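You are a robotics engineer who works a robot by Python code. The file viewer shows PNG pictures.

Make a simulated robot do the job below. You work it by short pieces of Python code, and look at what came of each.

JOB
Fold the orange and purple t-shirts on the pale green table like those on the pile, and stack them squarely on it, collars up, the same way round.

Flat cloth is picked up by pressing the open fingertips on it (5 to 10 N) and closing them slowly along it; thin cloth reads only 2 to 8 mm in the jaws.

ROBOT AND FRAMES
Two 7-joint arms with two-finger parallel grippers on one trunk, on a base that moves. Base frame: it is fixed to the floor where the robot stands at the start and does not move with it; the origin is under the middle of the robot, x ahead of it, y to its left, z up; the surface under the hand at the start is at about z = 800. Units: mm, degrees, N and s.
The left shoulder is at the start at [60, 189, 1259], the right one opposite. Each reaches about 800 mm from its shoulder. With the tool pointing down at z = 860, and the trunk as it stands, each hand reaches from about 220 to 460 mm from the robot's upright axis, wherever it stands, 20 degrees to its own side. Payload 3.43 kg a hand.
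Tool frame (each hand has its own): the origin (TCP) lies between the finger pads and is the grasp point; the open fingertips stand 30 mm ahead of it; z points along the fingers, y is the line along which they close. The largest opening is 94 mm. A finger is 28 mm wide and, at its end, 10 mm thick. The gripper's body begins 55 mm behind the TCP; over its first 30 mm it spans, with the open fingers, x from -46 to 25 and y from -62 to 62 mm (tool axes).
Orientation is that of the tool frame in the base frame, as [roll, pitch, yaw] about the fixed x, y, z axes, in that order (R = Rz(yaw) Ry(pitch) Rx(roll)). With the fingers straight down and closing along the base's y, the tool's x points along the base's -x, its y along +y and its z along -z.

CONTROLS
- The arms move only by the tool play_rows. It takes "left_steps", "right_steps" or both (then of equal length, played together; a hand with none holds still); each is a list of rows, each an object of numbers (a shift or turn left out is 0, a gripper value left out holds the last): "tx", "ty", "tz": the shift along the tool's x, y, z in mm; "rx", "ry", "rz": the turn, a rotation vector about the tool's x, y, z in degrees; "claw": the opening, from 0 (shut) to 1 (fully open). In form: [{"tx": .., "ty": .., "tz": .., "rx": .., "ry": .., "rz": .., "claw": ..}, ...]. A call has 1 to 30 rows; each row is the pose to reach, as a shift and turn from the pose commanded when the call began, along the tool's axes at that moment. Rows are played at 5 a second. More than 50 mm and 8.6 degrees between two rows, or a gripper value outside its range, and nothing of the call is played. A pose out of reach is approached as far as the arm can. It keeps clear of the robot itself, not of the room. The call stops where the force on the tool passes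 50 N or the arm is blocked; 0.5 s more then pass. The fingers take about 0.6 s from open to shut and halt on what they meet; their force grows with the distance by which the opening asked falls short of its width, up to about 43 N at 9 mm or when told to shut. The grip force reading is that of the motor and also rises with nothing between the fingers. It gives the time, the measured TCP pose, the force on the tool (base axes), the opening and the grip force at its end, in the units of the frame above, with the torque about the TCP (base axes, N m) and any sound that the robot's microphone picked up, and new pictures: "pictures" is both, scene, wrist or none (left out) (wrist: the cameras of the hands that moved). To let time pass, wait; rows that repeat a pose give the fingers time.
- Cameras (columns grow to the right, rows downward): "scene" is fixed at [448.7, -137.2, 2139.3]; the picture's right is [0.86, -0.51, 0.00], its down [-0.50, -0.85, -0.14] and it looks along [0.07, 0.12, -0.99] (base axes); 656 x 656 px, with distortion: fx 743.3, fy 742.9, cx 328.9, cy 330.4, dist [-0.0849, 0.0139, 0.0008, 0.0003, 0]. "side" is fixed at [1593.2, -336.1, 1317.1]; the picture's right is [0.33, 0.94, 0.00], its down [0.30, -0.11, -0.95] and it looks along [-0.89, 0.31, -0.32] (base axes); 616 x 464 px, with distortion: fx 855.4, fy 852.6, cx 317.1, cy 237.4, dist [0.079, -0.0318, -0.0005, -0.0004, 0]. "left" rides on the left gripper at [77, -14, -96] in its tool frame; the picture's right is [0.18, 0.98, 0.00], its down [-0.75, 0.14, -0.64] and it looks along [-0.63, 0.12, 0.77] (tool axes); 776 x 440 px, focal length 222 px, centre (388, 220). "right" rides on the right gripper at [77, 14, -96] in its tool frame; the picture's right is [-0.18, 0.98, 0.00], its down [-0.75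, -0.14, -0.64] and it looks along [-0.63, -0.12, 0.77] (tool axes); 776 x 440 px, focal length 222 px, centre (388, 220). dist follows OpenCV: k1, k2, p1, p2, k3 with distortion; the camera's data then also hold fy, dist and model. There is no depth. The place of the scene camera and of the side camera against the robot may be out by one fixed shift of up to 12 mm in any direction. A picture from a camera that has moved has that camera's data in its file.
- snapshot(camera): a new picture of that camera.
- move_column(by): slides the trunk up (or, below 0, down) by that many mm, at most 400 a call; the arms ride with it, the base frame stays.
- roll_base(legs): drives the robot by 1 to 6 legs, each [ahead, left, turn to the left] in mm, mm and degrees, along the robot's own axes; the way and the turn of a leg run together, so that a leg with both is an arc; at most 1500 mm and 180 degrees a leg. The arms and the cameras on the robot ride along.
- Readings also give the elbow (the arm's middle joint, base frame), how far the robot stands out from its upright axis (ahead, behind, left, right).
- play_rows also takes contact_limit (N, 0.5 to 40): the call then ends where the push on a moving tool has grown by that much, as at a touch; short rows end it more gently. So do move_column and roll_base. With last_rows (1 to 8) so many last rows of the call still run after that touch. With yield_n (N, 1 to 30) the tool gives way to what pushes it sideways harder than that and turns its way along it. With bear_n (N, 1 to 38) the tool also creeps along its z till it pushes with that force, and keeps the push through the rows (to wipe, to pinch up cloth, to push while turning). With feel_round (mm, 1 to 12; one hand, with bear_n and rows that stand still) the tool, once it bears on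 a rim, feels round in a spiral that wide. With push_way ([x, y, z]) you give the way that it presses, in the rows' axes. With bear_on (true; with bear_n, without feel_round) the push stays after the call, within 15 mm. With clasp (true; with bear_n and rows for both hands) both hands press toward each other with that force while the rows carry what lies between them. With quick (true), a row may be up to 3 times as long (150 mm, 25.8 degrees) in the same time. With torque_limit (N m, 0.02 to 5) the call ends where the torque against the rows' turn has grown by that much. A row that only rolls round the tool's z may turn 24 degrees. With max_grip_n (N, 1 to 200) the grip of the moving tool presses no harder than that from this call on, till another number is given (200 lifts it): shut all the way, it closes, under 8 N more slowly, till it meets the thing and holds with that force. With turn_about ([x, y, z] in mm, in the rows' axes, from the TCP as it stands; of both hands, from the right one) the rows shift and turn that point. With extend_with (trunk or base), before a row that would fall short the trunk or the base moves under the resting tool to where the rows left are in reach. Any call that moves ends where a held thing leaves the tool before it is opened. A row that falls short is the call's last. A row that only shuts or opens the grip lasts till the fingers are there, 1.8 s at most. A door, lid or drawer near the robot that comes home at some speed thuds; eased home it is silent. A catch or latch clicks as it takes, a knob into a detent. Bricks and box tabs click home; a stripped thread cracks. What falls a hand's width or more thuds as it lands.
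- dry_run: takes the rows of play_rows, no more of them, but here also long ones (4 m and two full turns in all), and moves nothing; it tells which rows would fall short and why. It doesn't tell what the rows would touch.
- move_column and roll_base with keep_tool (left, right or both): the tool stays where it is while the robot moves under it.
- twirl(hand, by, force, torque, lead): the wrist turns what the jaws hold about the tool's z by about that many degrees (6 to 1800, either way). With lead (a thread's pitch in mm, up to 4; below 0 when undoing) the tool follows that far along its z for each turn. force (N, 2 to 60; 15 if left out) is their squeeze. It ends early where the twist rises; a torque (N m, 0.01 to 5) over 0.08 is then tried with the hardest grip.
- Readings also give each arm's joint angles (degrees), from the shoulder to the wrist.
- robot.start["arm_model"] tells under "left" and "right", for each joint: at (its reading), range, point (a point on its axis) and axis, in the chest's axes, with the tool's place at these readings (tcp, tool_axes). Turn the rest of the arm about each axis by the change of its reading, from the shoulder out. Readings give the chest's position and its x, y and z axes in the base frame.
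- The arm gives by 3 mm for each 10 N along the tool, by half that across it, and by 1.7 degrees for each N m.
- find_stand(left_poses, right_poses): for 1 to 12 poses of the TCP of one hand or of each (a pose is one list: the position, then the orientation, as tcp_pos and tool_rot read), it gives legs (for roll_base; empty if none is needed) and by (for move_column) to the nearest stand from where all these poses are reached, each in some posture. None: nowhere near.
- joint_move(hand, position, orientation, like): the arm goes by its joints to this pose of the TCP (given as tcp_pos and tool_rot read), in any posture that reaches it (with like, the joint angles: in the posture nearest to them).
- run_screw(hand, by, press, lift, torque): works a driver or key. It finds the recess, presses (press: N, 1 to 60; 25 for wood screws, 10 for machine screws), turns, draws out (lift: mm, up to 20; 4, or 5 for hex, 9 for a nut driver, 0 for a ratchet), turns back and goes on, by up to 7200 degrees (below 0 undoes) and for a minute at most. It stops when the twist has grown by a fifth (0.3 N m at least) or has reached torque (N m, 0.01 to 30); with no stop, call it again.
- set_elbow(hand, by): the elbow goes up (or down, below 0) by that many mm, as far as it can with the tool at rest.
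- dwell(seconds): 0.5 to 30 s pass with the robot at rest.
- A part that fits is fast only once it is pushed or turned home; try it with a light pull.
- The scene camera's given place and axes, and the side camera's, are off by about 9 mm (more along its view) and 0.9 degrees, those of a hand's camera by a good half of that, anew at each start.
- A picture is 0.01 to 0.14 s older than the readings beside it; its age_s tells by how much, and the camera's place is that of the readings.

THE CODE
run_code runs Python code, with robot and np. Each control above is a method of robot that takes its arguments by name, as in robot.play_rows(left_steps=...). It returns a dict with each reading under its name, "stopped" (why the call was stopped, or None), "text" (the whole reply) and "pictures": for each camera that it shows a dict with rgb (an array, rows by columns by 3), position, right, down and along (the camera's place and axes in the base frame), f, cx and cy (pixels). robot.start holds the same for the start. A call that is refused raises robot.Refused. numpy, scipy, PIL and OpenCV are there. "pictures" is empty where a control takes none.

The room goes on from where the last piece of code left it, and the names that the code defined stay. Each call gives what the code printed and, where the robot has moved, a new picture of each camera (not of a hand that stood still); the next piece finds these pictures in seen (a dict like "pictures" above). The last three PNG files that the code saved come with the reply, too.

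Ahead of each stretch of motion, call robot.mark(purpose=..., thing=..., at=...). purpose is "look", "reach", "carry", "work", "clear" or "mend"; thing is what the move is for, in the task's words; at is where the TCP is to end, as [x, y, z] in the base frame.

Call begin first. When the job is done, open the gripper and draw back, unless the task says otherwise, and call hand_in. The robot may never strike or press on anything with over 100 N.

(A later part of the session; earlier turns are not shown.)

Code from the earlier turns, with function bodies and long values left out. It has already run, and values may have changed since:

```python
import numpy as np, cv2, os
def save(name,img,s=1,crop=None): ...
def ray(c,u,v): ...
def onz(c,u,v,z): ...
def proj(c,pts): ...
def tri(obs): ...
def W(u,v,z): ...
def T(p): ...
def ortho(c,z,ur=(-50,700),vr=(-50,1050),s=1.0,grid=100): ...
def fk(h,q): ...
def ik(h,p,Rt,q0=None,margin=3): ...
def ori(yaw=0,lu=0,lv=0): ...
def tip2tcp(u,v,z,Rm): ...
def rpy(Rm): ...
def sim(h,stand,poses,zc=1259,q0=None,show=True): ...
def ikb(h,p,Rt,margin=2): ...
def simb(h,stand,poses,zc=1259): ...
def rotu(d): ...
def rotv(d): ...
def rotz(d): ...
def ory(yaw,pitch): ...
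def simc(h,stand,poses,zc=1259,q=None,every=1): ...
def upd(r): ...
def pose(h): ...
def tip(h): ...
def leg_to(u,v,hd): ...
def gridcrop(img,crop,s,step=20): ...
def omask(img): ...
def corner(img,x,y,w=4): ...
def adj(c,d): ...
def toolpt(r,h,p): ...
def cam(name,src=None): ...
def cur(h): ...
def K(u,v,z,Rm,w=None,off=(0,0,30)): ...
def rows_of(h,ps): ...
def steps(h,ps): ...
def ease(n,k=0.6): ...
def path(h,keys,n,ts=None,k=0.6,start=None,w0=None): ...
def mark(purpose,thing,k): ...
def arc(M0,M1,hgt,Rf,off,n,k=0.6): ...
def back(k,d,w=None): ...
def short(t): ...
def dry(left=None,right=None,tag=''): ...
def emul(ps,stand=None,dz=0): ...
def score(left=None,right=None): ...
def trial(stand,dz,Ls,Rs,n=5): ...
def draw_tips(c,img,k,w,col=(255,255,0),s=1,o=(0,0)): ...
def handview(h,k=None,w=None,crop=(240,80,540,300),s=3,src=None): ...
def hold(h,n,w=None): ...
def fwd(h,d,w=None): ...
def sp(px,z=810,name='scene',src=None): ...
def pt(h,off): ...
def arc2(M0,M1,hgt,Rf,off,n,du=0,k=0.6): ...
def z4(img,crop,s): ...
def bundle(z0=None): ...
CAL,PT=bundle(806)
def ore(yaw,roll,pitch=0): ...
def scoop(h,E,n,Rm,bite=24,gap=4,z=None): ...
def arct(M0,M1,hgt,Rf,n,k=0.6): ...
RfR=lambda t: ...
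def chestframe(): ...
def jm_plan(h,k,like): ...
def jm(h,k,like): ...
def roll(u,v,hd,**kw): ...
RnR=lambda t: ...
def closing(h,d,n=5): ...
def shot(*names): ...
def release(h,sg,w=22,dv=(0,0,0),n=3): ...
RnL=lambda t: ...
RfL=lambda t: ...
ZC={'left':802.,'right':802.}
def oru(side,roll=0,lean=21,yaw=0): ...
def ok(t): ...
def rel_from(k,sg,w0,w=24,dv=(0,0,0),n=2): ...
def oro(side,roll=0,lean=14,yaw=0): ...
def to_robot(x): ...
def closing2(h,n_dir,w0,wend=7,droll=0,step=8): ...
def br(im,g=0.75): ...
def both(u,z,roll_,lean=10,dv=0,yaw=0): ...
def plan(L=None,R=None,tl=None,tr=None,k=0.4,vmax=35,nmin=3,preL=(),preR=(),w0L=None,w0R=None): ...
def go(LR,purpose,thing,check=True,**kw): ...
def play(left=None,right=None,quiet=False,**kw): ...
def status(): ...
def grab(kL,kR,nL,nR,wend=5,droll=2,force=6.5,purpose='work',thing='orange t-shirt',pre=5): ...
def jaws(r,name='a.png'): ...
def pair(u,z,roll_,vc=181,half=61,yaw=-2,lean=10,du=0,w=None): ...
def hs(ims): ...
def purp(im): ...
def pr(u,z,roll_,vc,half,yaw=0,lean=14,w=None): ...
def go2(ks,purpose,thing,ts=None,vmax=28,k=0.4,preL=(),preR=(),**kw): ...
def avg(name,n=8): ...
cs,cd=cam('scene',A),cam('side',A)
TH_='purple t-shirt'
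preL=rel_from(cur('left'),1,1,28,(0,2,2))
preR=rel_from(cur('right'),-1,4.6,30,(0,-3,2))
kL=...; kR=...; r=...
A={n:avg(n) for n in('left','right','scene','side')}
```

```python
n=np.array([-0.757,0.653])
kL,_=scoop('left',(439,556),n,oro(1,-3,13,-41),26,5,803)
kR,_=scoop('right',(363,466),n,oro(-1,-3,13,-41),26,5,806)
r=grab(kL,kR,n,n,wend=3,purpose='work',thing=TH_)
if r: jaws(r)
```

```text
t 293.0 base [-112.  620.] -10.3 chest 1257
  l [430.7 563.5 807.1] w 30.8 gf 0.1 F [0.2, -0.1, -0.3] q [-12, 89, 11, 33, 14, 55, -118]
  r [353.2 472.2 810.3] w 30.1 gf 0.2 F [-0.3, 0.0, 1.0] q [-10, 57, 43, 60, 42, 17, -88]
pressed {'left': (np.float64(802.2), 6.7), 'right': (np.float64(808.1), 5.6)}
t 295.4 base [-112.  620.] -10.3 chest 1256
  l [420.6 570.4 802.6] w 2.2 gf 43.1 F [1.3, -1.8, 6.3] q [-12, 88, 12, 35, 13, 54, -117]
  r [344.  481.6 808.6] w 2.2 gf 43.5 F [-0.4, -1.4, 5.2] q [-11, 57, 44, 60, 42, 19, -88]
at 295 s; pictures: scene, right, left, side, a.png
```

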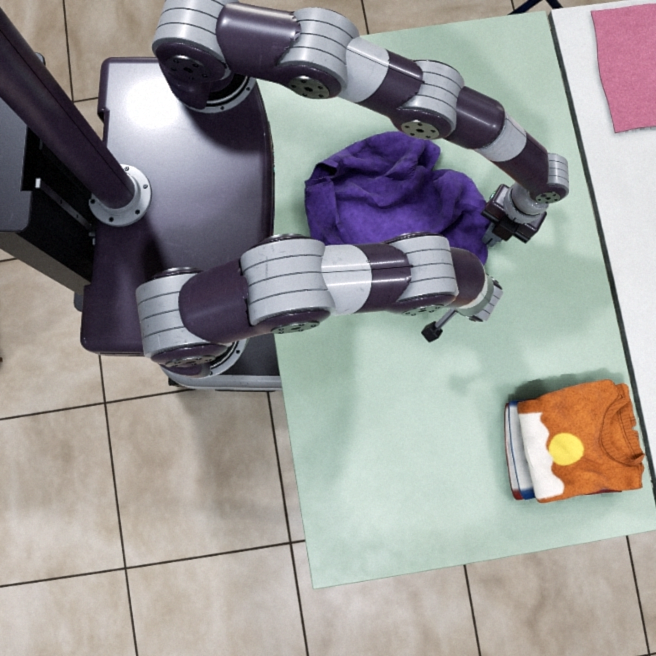

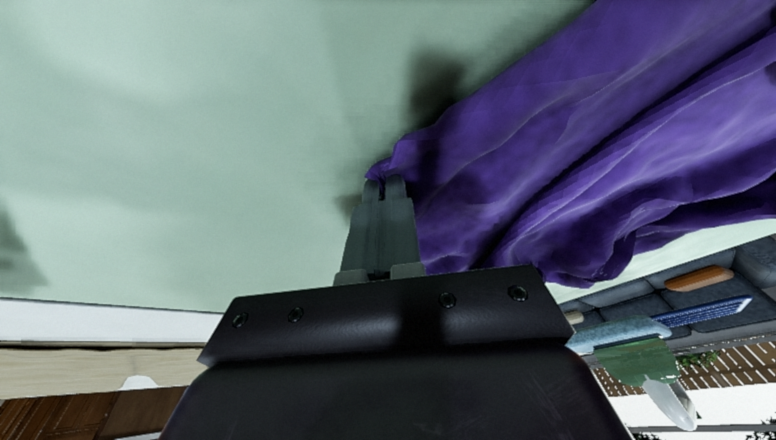

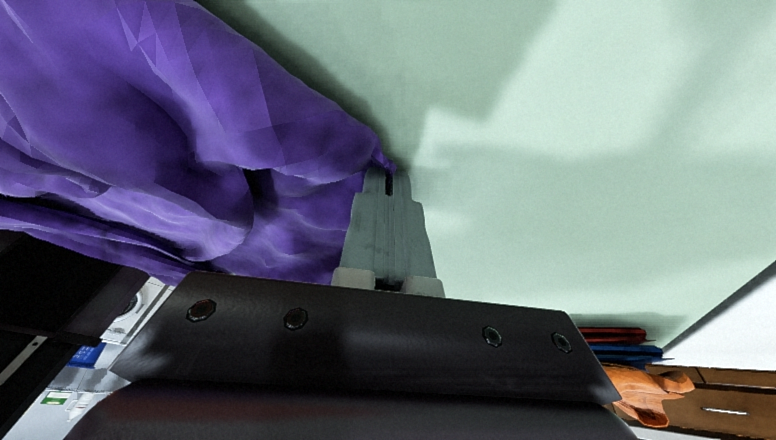

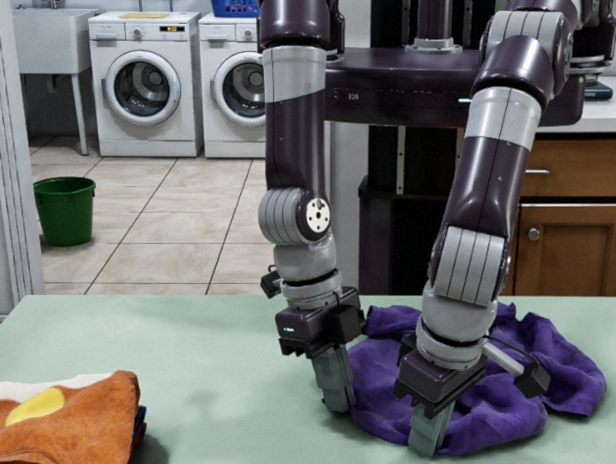

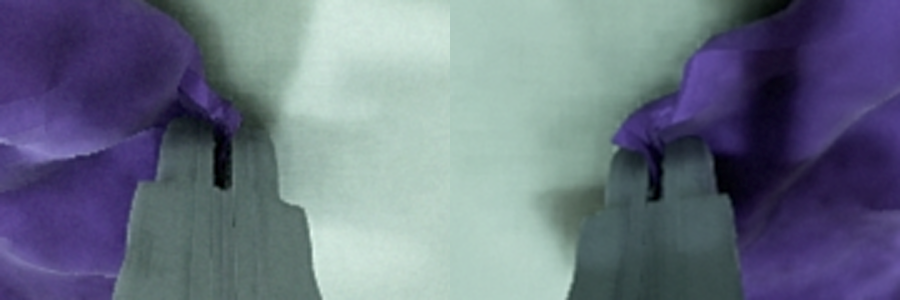

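```python
ks=[pr(378,850,-3,529,58.5,-40,13),pr(355,980,3,560,58.5,-26,13),pr(330,1110,12,590,58.5,-10,13)]
r=go2(ks,'work',TH_,vmax=32,pictures='both')
```

```text
t 298.5 base [-112.  620.] -10.3 chest 1261
  l [ 337.9  649.4 1106.3] w 2.2 gf 42.7 F [0.3, -0.2, -0.2] q [-5, 5, 32, 105, 26, 28, -108]
  r [ 318.7  533.  1110.2] w 2.2 gf 42.4 F [-0.5, 0.2, 0.3] q [-21, 5, 38, 95, 18, 28, -85]
at 299 s; pictures: scene, right, left, side
```

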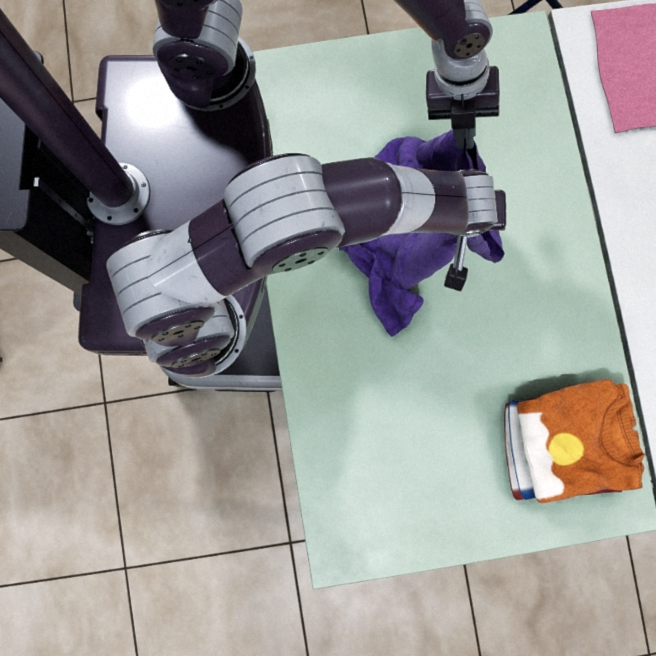

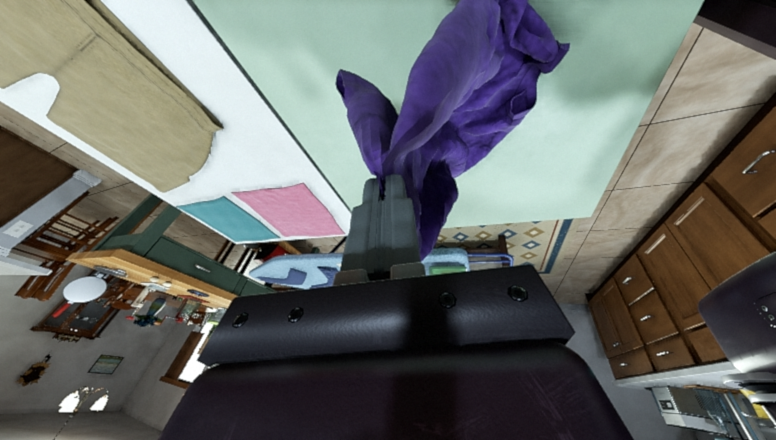

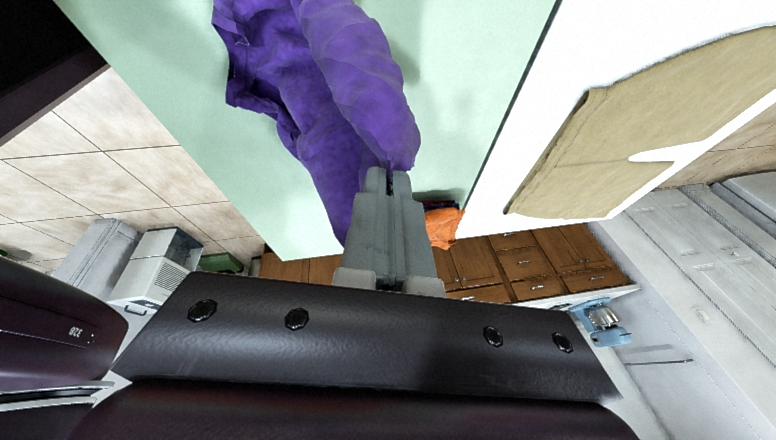

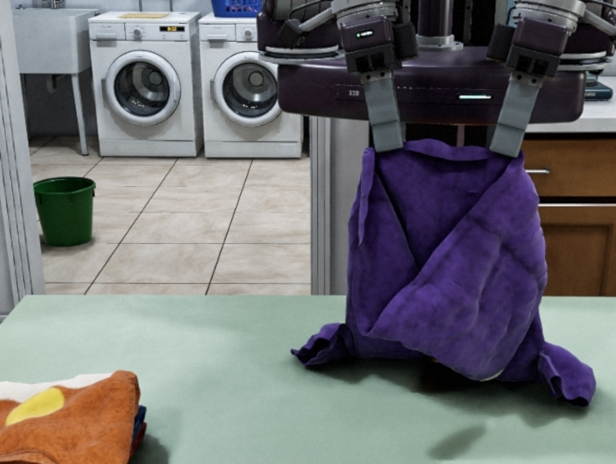

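```python
A={n:avg(n) for n in('left','right','scene','side')}
save('a.png',gridcrop(purp(A['side']['rgb']),(280,110,610,420),3.6))
save('b.png',np.hstack([gridcrop(purp(A['left']['rgb']),(200,0,460,270),3),gridcrop(purp(A['right']['rgb']),(320,0,580,270),3)]))
save('c.png',gridcrop(purp(A['scene']['rgb']),(320,110,530,345),4.5))
```

```text
at 299 s; pictures: a.png, b.png, c.png
```

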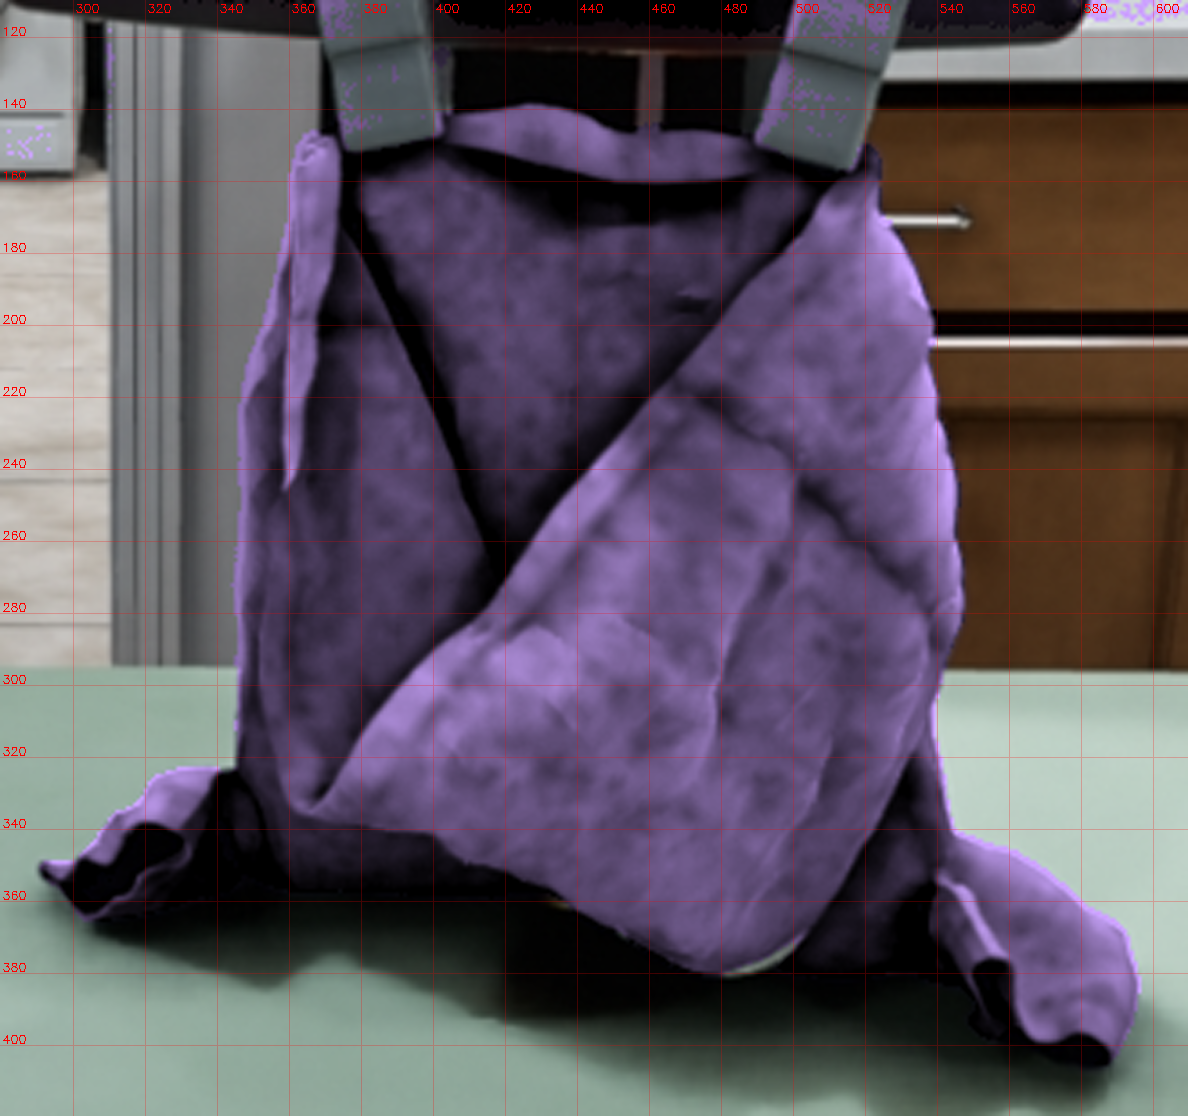

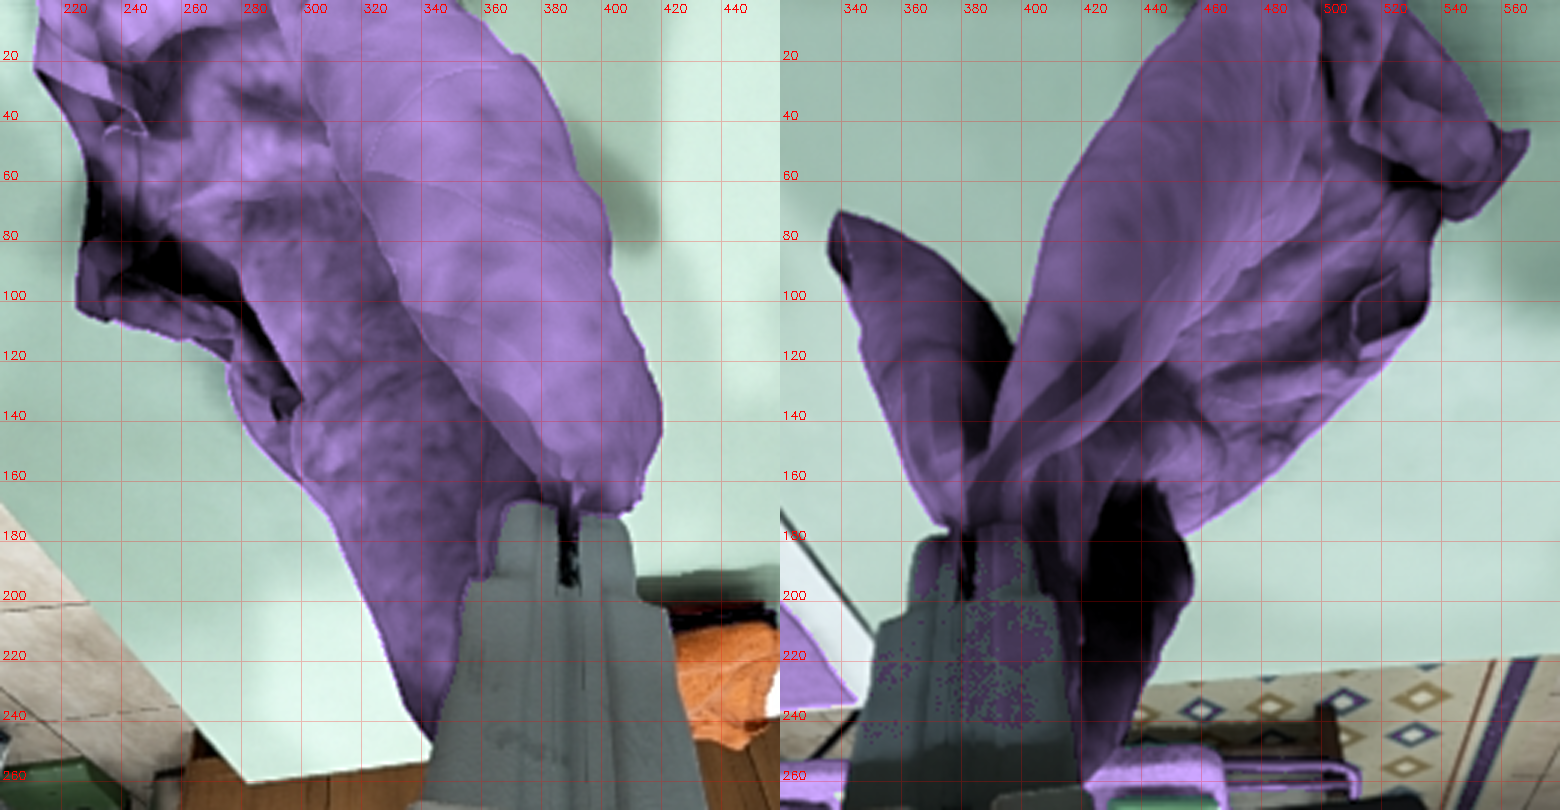

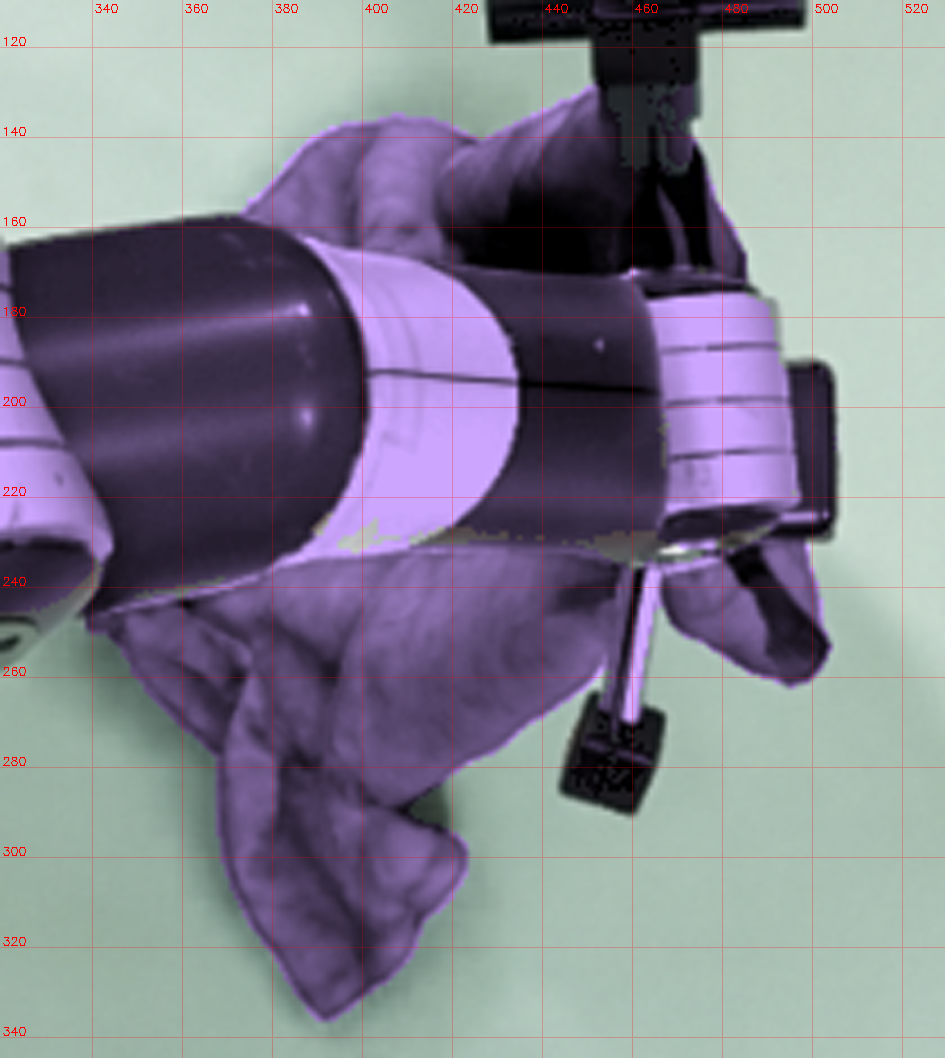

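```python
cs,cd,cl,cr=[cam(n,A) for n in('scene','side','left','right')]
def tt(*obs):
    x,e=tri(list(obs)); return T(x).round(0),e
print('tip',tt((cs,499,258),(cd,364,335)),tt((cs,499,258),(cr,338,74)),tt((cd,364,335),(cr,338,74)))
print('strip',tt((cs,499,258),(cd,359,245)),tt((cd,359,245),(cr,338,74)))
print('rcuff',tt((cs,392,336),(cd,291,350)),tt((cs,422,301),(cd,305,365)),tt((cs,422,301),(cd,291,350)))
for h in('left','right'): print(h,[proj(c,W(*tip(h))).round(0) if hasattr(proj(c,W(*tip(h))),'round') else proj(c,W(*tip(h))) for c in(cs,cd)])
print(T(np.array(cs['position'])),T(np.array(cd['position'])))
save('a.png',np.hstack([z4(purp(A['side']['rgb']),(330,130,430,350),5)]))
```

```text
tip (array([401., 504., 927.]), [0.3, 0.3]) (array([394., 499., 953.]), [0.4, 0.4]) (array([406., 504., 930.]), [0.2, 0.2])
strip (array([ 376.,  492., 1018.]), [6.4, 6.4]) (array([ 364.,  491., 1013.]), [7.7, 7.7])
rcuff (array([211., 417., 814.]), [0.7, 0.7]) (array([275., 453., 829.]), [15.5, 15.5]) (array([273., 443., 850.]), [22.3, 22.3])
left [array([[465., 141.]]), array([[503., 155.]])]
right [array([[468., 217.]]), array([[391., 148.]])]
[  75.8  251.3 2142.8] [1220.1  463.4 1320.9]
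at 299 s; pictures: a.png
```

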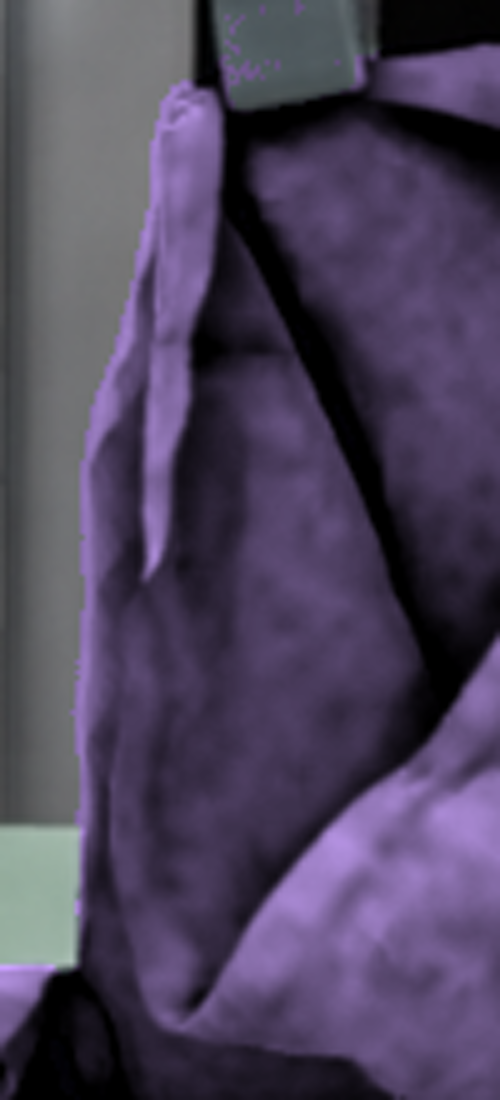

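```python
save('a.png',np.vstack([purp(ortho(cam(h,A),815,(50,380),(380,830),2,50)) for h in('left','right')]))
save('b.png',purp(ortho(cam('scene',A),815,(50,420),(380,830),2,50)))
```

```text
at 299 s; pictures: a.png, b.png
```

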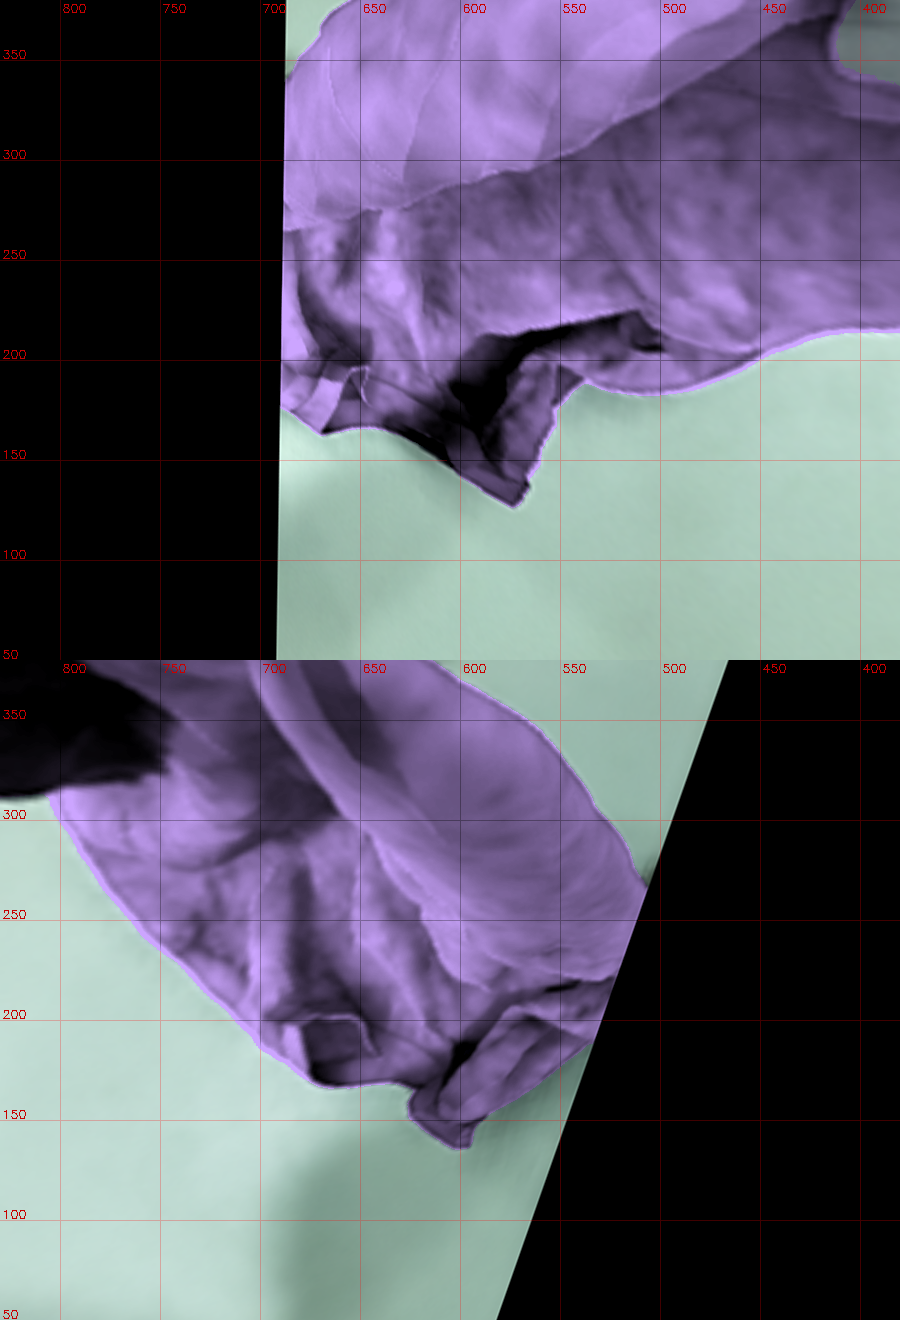

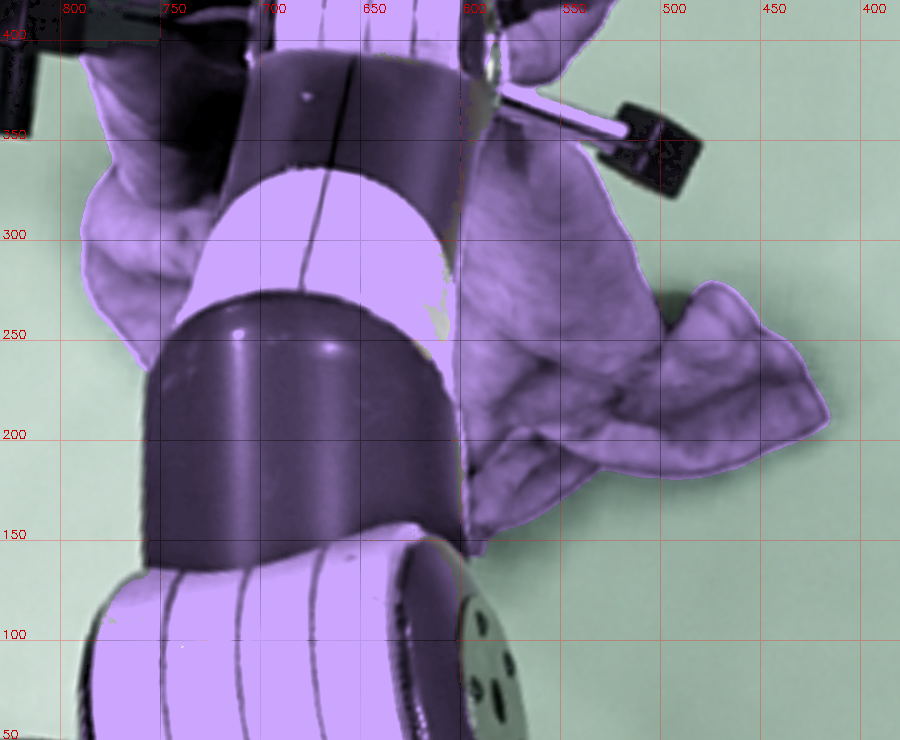

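```python
def subs(ps,n=28):
    st=-(-len(ps)//n); return ps[::-1][::st][::-1]
def test(ks,stand=None,dz=0,vmax=35):
    L,R=plan([x[0] for x in ks],[x[1] for x in ks],vmax=vmax)
    return score(emul(subs(L),stand,dz),emul(subs(R),stand,dz))
for top,rl in[(1250,25),(1270,30),(1270,40)]:
  for hd in(-10,-5):
    up=[pr(390,1200,18,615,58.5,-8,13),pr(480,top,rl,640,58.5,hd,13)]
    dn=[pr(400,1130,18,640,58.5,hd,13),pr(300,970,4,640,58.5,hd,13),pr(215,850,-14,640,58.5,hd,13)]
    print(top,rl,hd,test(up),'||',test(up+dn))
```

```text
1250 25 -10 OK || OK
1250 25 -5 OK || OK
1270 30 -10 OK || OK
1270 30 -5 OK || OK
1270 40 -10 OK || OK
1270 40 -5 OK || OK
at 299 s; pictures: scene, side
```

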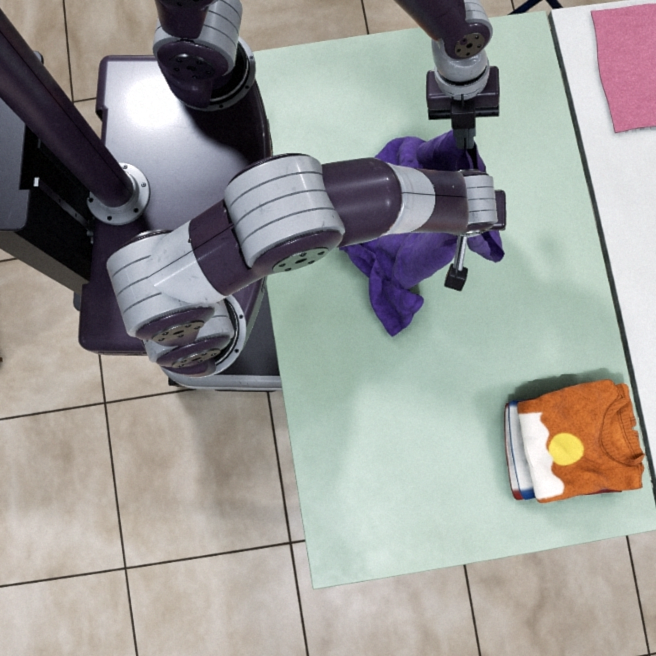

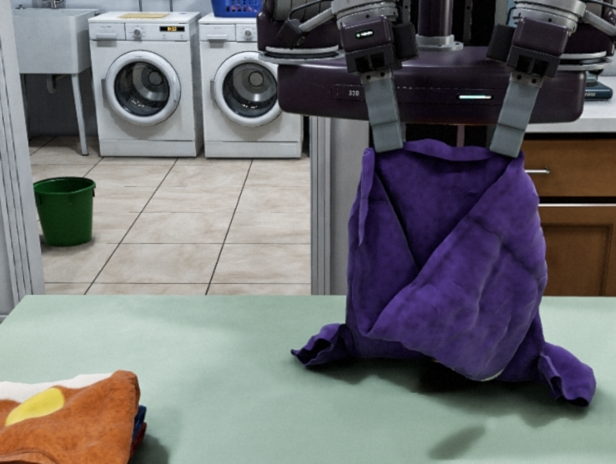

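```python
up=[pr(390,1205,18,608,58.5,-9,13),pr(505,1265,28,630,58.5,-8,13)]
r=go2(up,'work',TH_,vmax=26,k=0.6,pictures='both')
```

```text
t 302.6 base [-112.  620.] -10.3 chest 1261
  l [ 512.1  688.9 1260.5] w 2.2 gf 42.9 F [0.6, -0.3, 0.3] q [5, 18, 16, 76, 20, 44, -107]
  r [ 496.1  572.7 1265.2] w 2.2 gf 43.3 F [-0.4, -0.6, 0.3] q [-23, 27, 16, 60, 4, 47, -74]
at 303 s; pictures: scene, right, left, side
```

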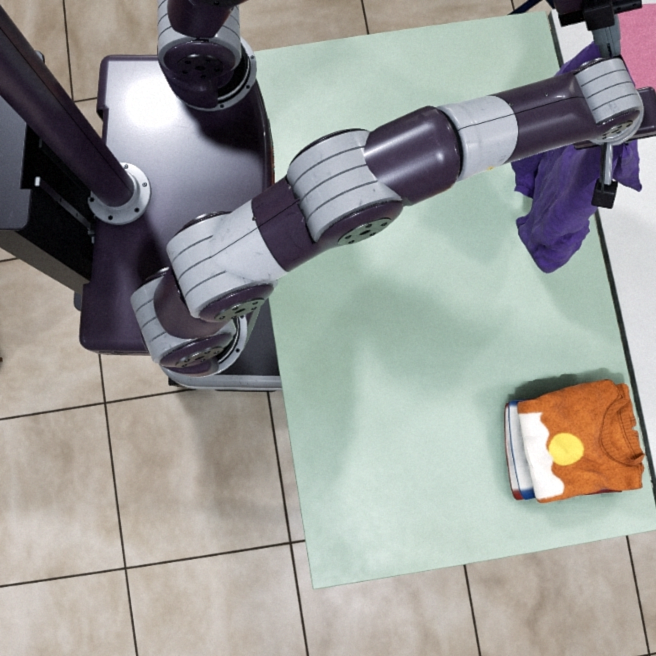

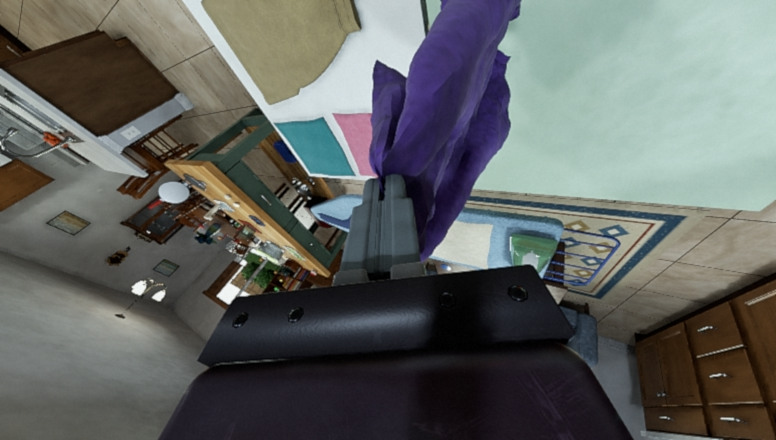

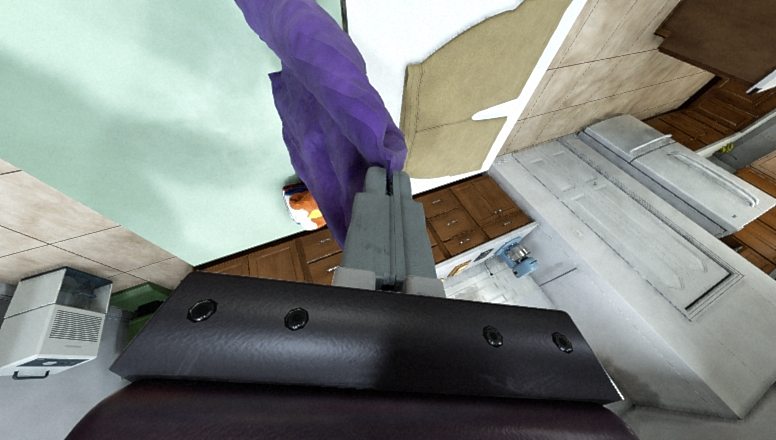

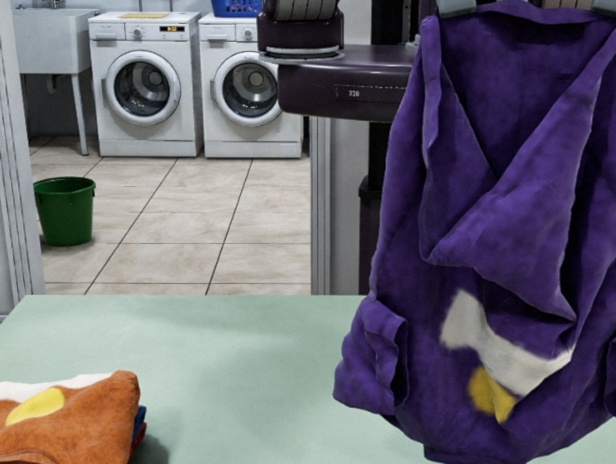

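```python
dn=[pr(478,1232,26,630,58.5,-8,13),pr(330,1075,10,634,58.5,-8,13),pr(232,960,-4,638,58.5,-8,13),pr(200,858,-15,640,58.5,-8,13)]
print(test(dn))
r=go2(dn,'work',TH_,vmax=30,k=0.5,pictures='both')
```

```text
OK
t 310.3 base [-112.  620.] -10.3 chest 1261
  l [204.5 698.7 855. ] w 2.2 gf 43.4 F [0.1, -0.7, -0.1] q [0, 36, 57, 85, 41, 21, -127]
  r [190.1 582.7 858.6] w 2.2 gf 43.2 F [0.1, 0.5, 0.9] q [-27, 37, 59, 73, 44, 27, -105]
at 311 s; pictures: scene, right, left, side
```

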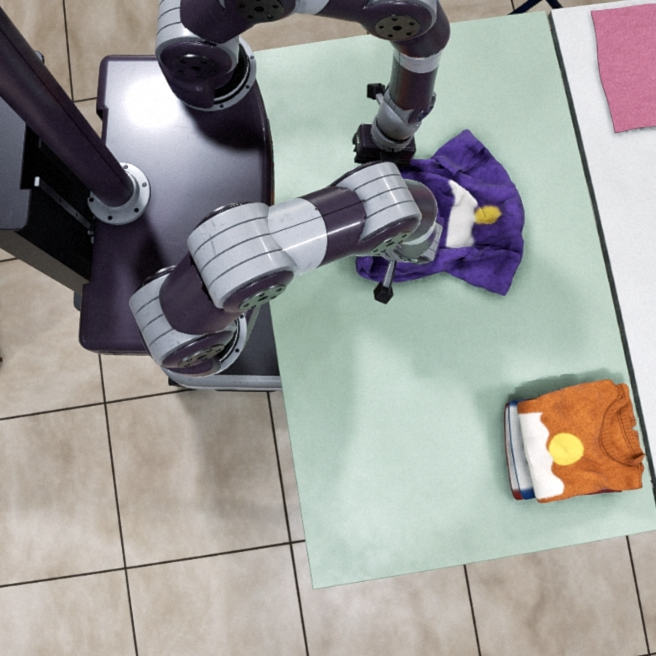

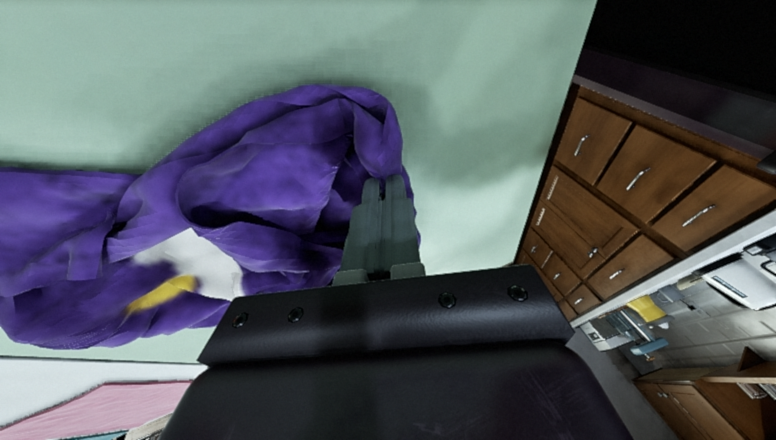

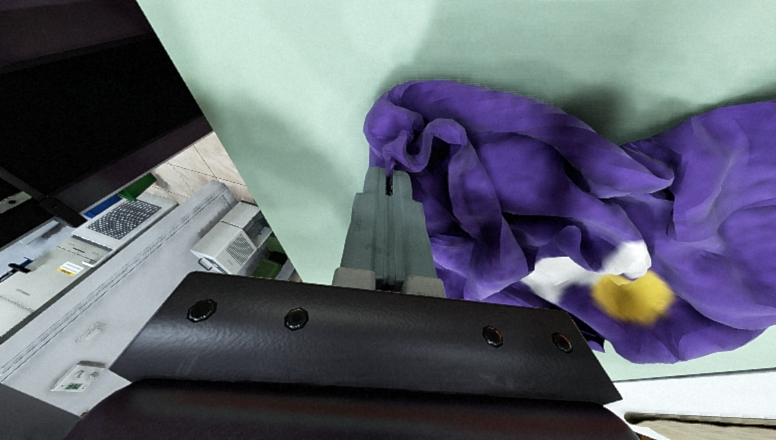

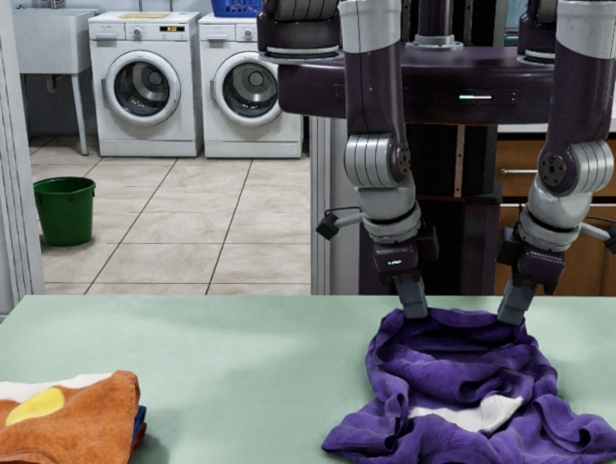

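```python
A={n:avg(n) for n in('left','right','scene','side')}
save('a.png',purp(ortho(cam('scene',A),810,(250,560),(420,830),3,50)))
save('b.png',gridcrop(purp(A['side']['rgb']),(310,350,616,464),4.8))
save('c.png',np.vstack([gridcrop(purp(A['left']['rgb']),(520,80,776,380),2.2),]))
```

```text
at 313 s; pictures: a.png, b.png, c.png
```

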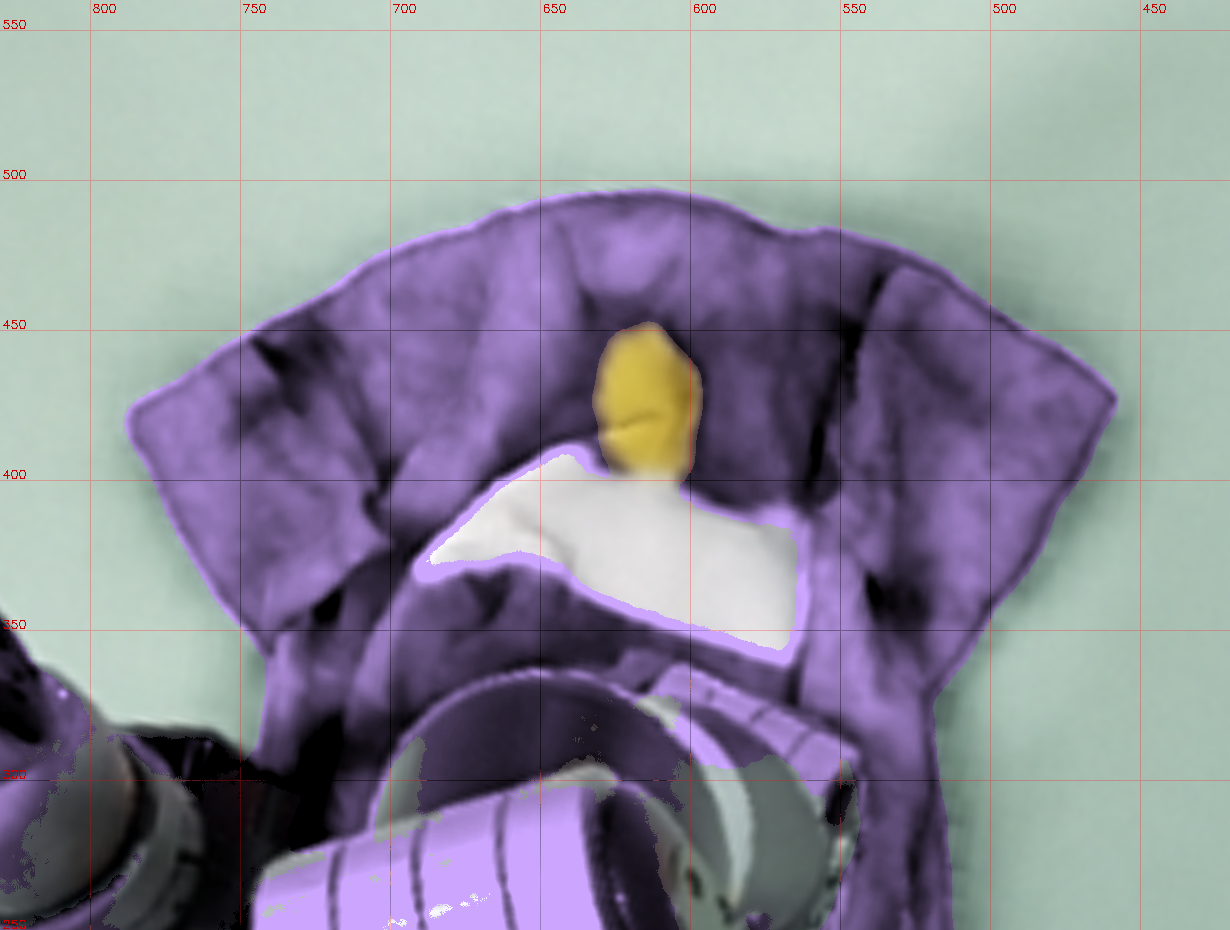

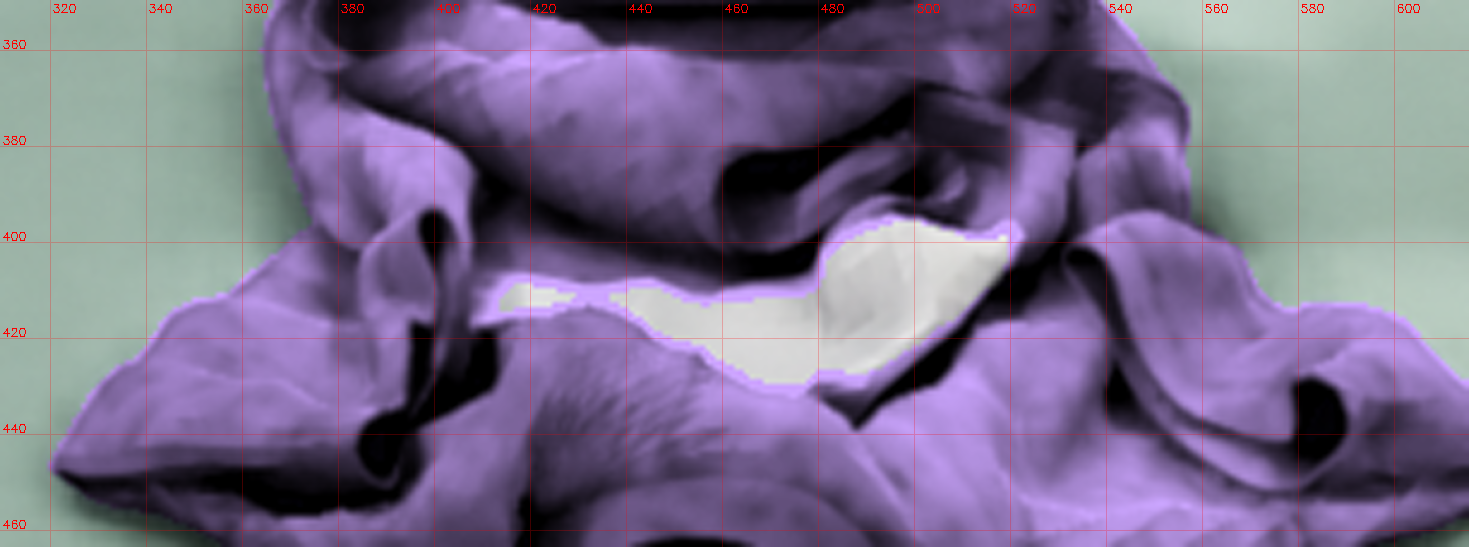

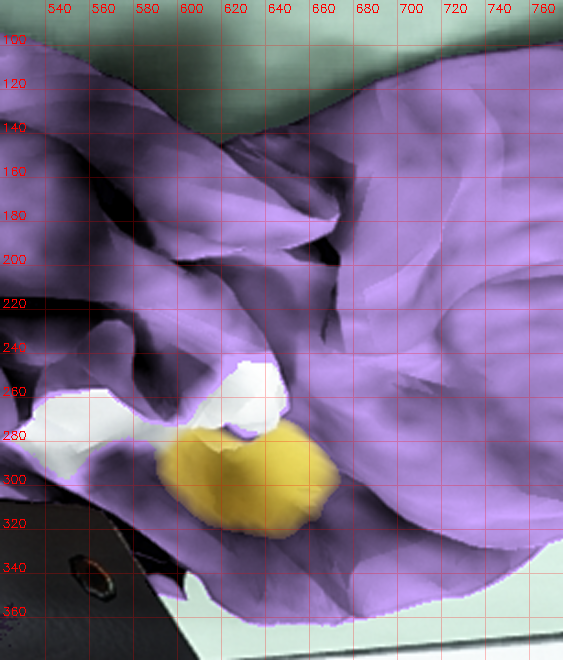

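```python
preL=rel_from(cur('left'),-1,2.2,26,(0,0,3)); preR=rel_from(cur('right'),1,2.2,26,(0,0,3))
kL1=K(225,703,915,oro(1,-10,13,-6),30); kR1=K(212,578,918,oro(-1,-10,13,-6),30)
kL=K(440,750,900,oro(1,0,10,12),34); kR=K(455,520,902,oro(-1,0,10,-14),34)
LR=plan([kL1,kL],[kR1,kR],preL=preL,preR=preR,vmax=40)
print(score(subs(LR[0]),subs(LR[1])))
r=go(LR,'reach',TH_,pictures='both')
```

```text
OK
left off by 4.1
t 316.4 base [-112.  620.] -10.3 chest 1261
  l [436.4 751.1 898.4] w 34.8 gf 0.0 F [0.2, -0.1, -0.2] q [9, 50, 32, 69, 21, 28, -95]
  r [453.5 521.  900.7] w 35.2 gf 0.1 F [-0.3, 0.1, 0.6] q [-16, 67, 23, 42, 14, 46, -79]
at 316 s; pictures: scene, right, left, side
```

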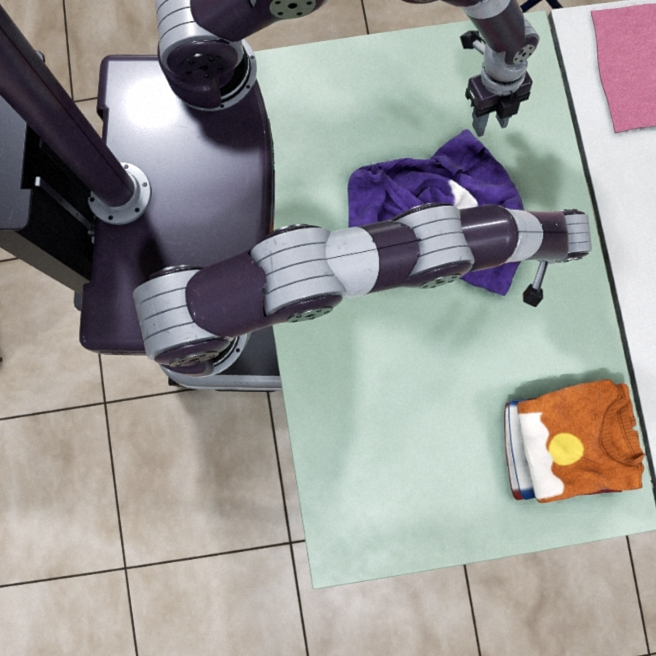

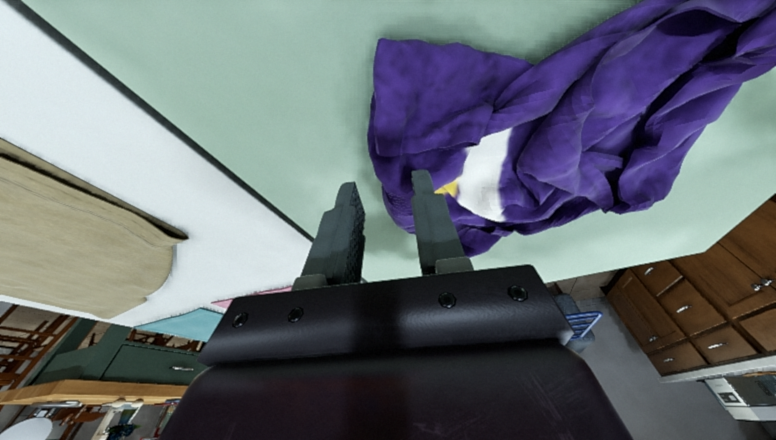

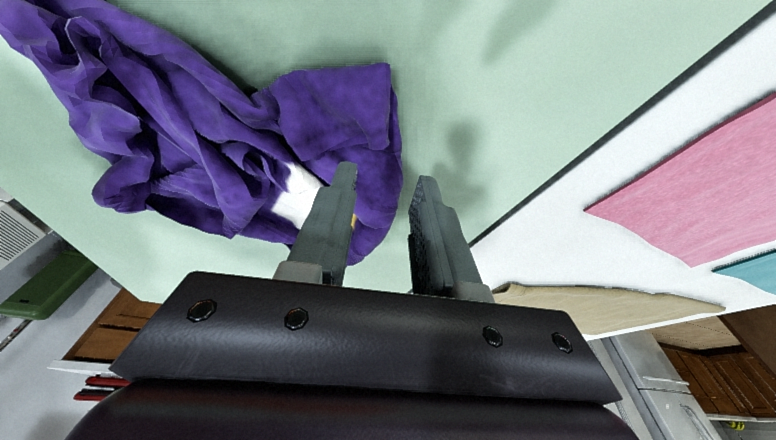

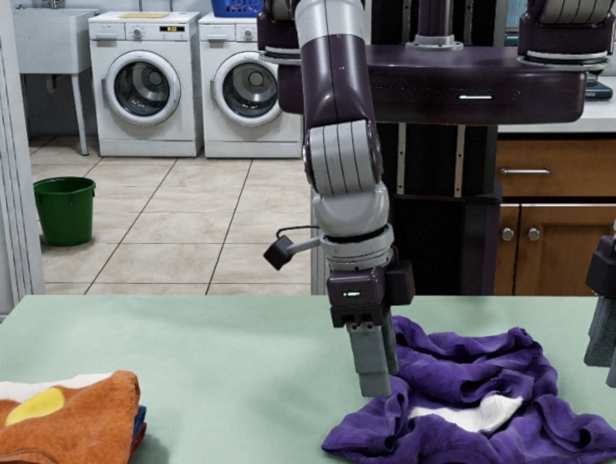

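```python
A0=A
A={n:avg(n) for n in('left','right','scene','side')}
save('a.png',gridcrop(purp(A['left']['rgb']),(230,50,420,240),6,10))
save('b.png',gridcrop(purp(A['right']['rgb']),(350,25,550,225),6,10))
save('c.png',np.vstack([gridcrop(purp(A0['side']['rgb']),(310,380,450,464),8,10),gridcrop(purp(A0['side']['rgb']),(476,380,616,464),8,10)]))
```

```text
at 316 s; pictures: a.png, b.png, c.png
```

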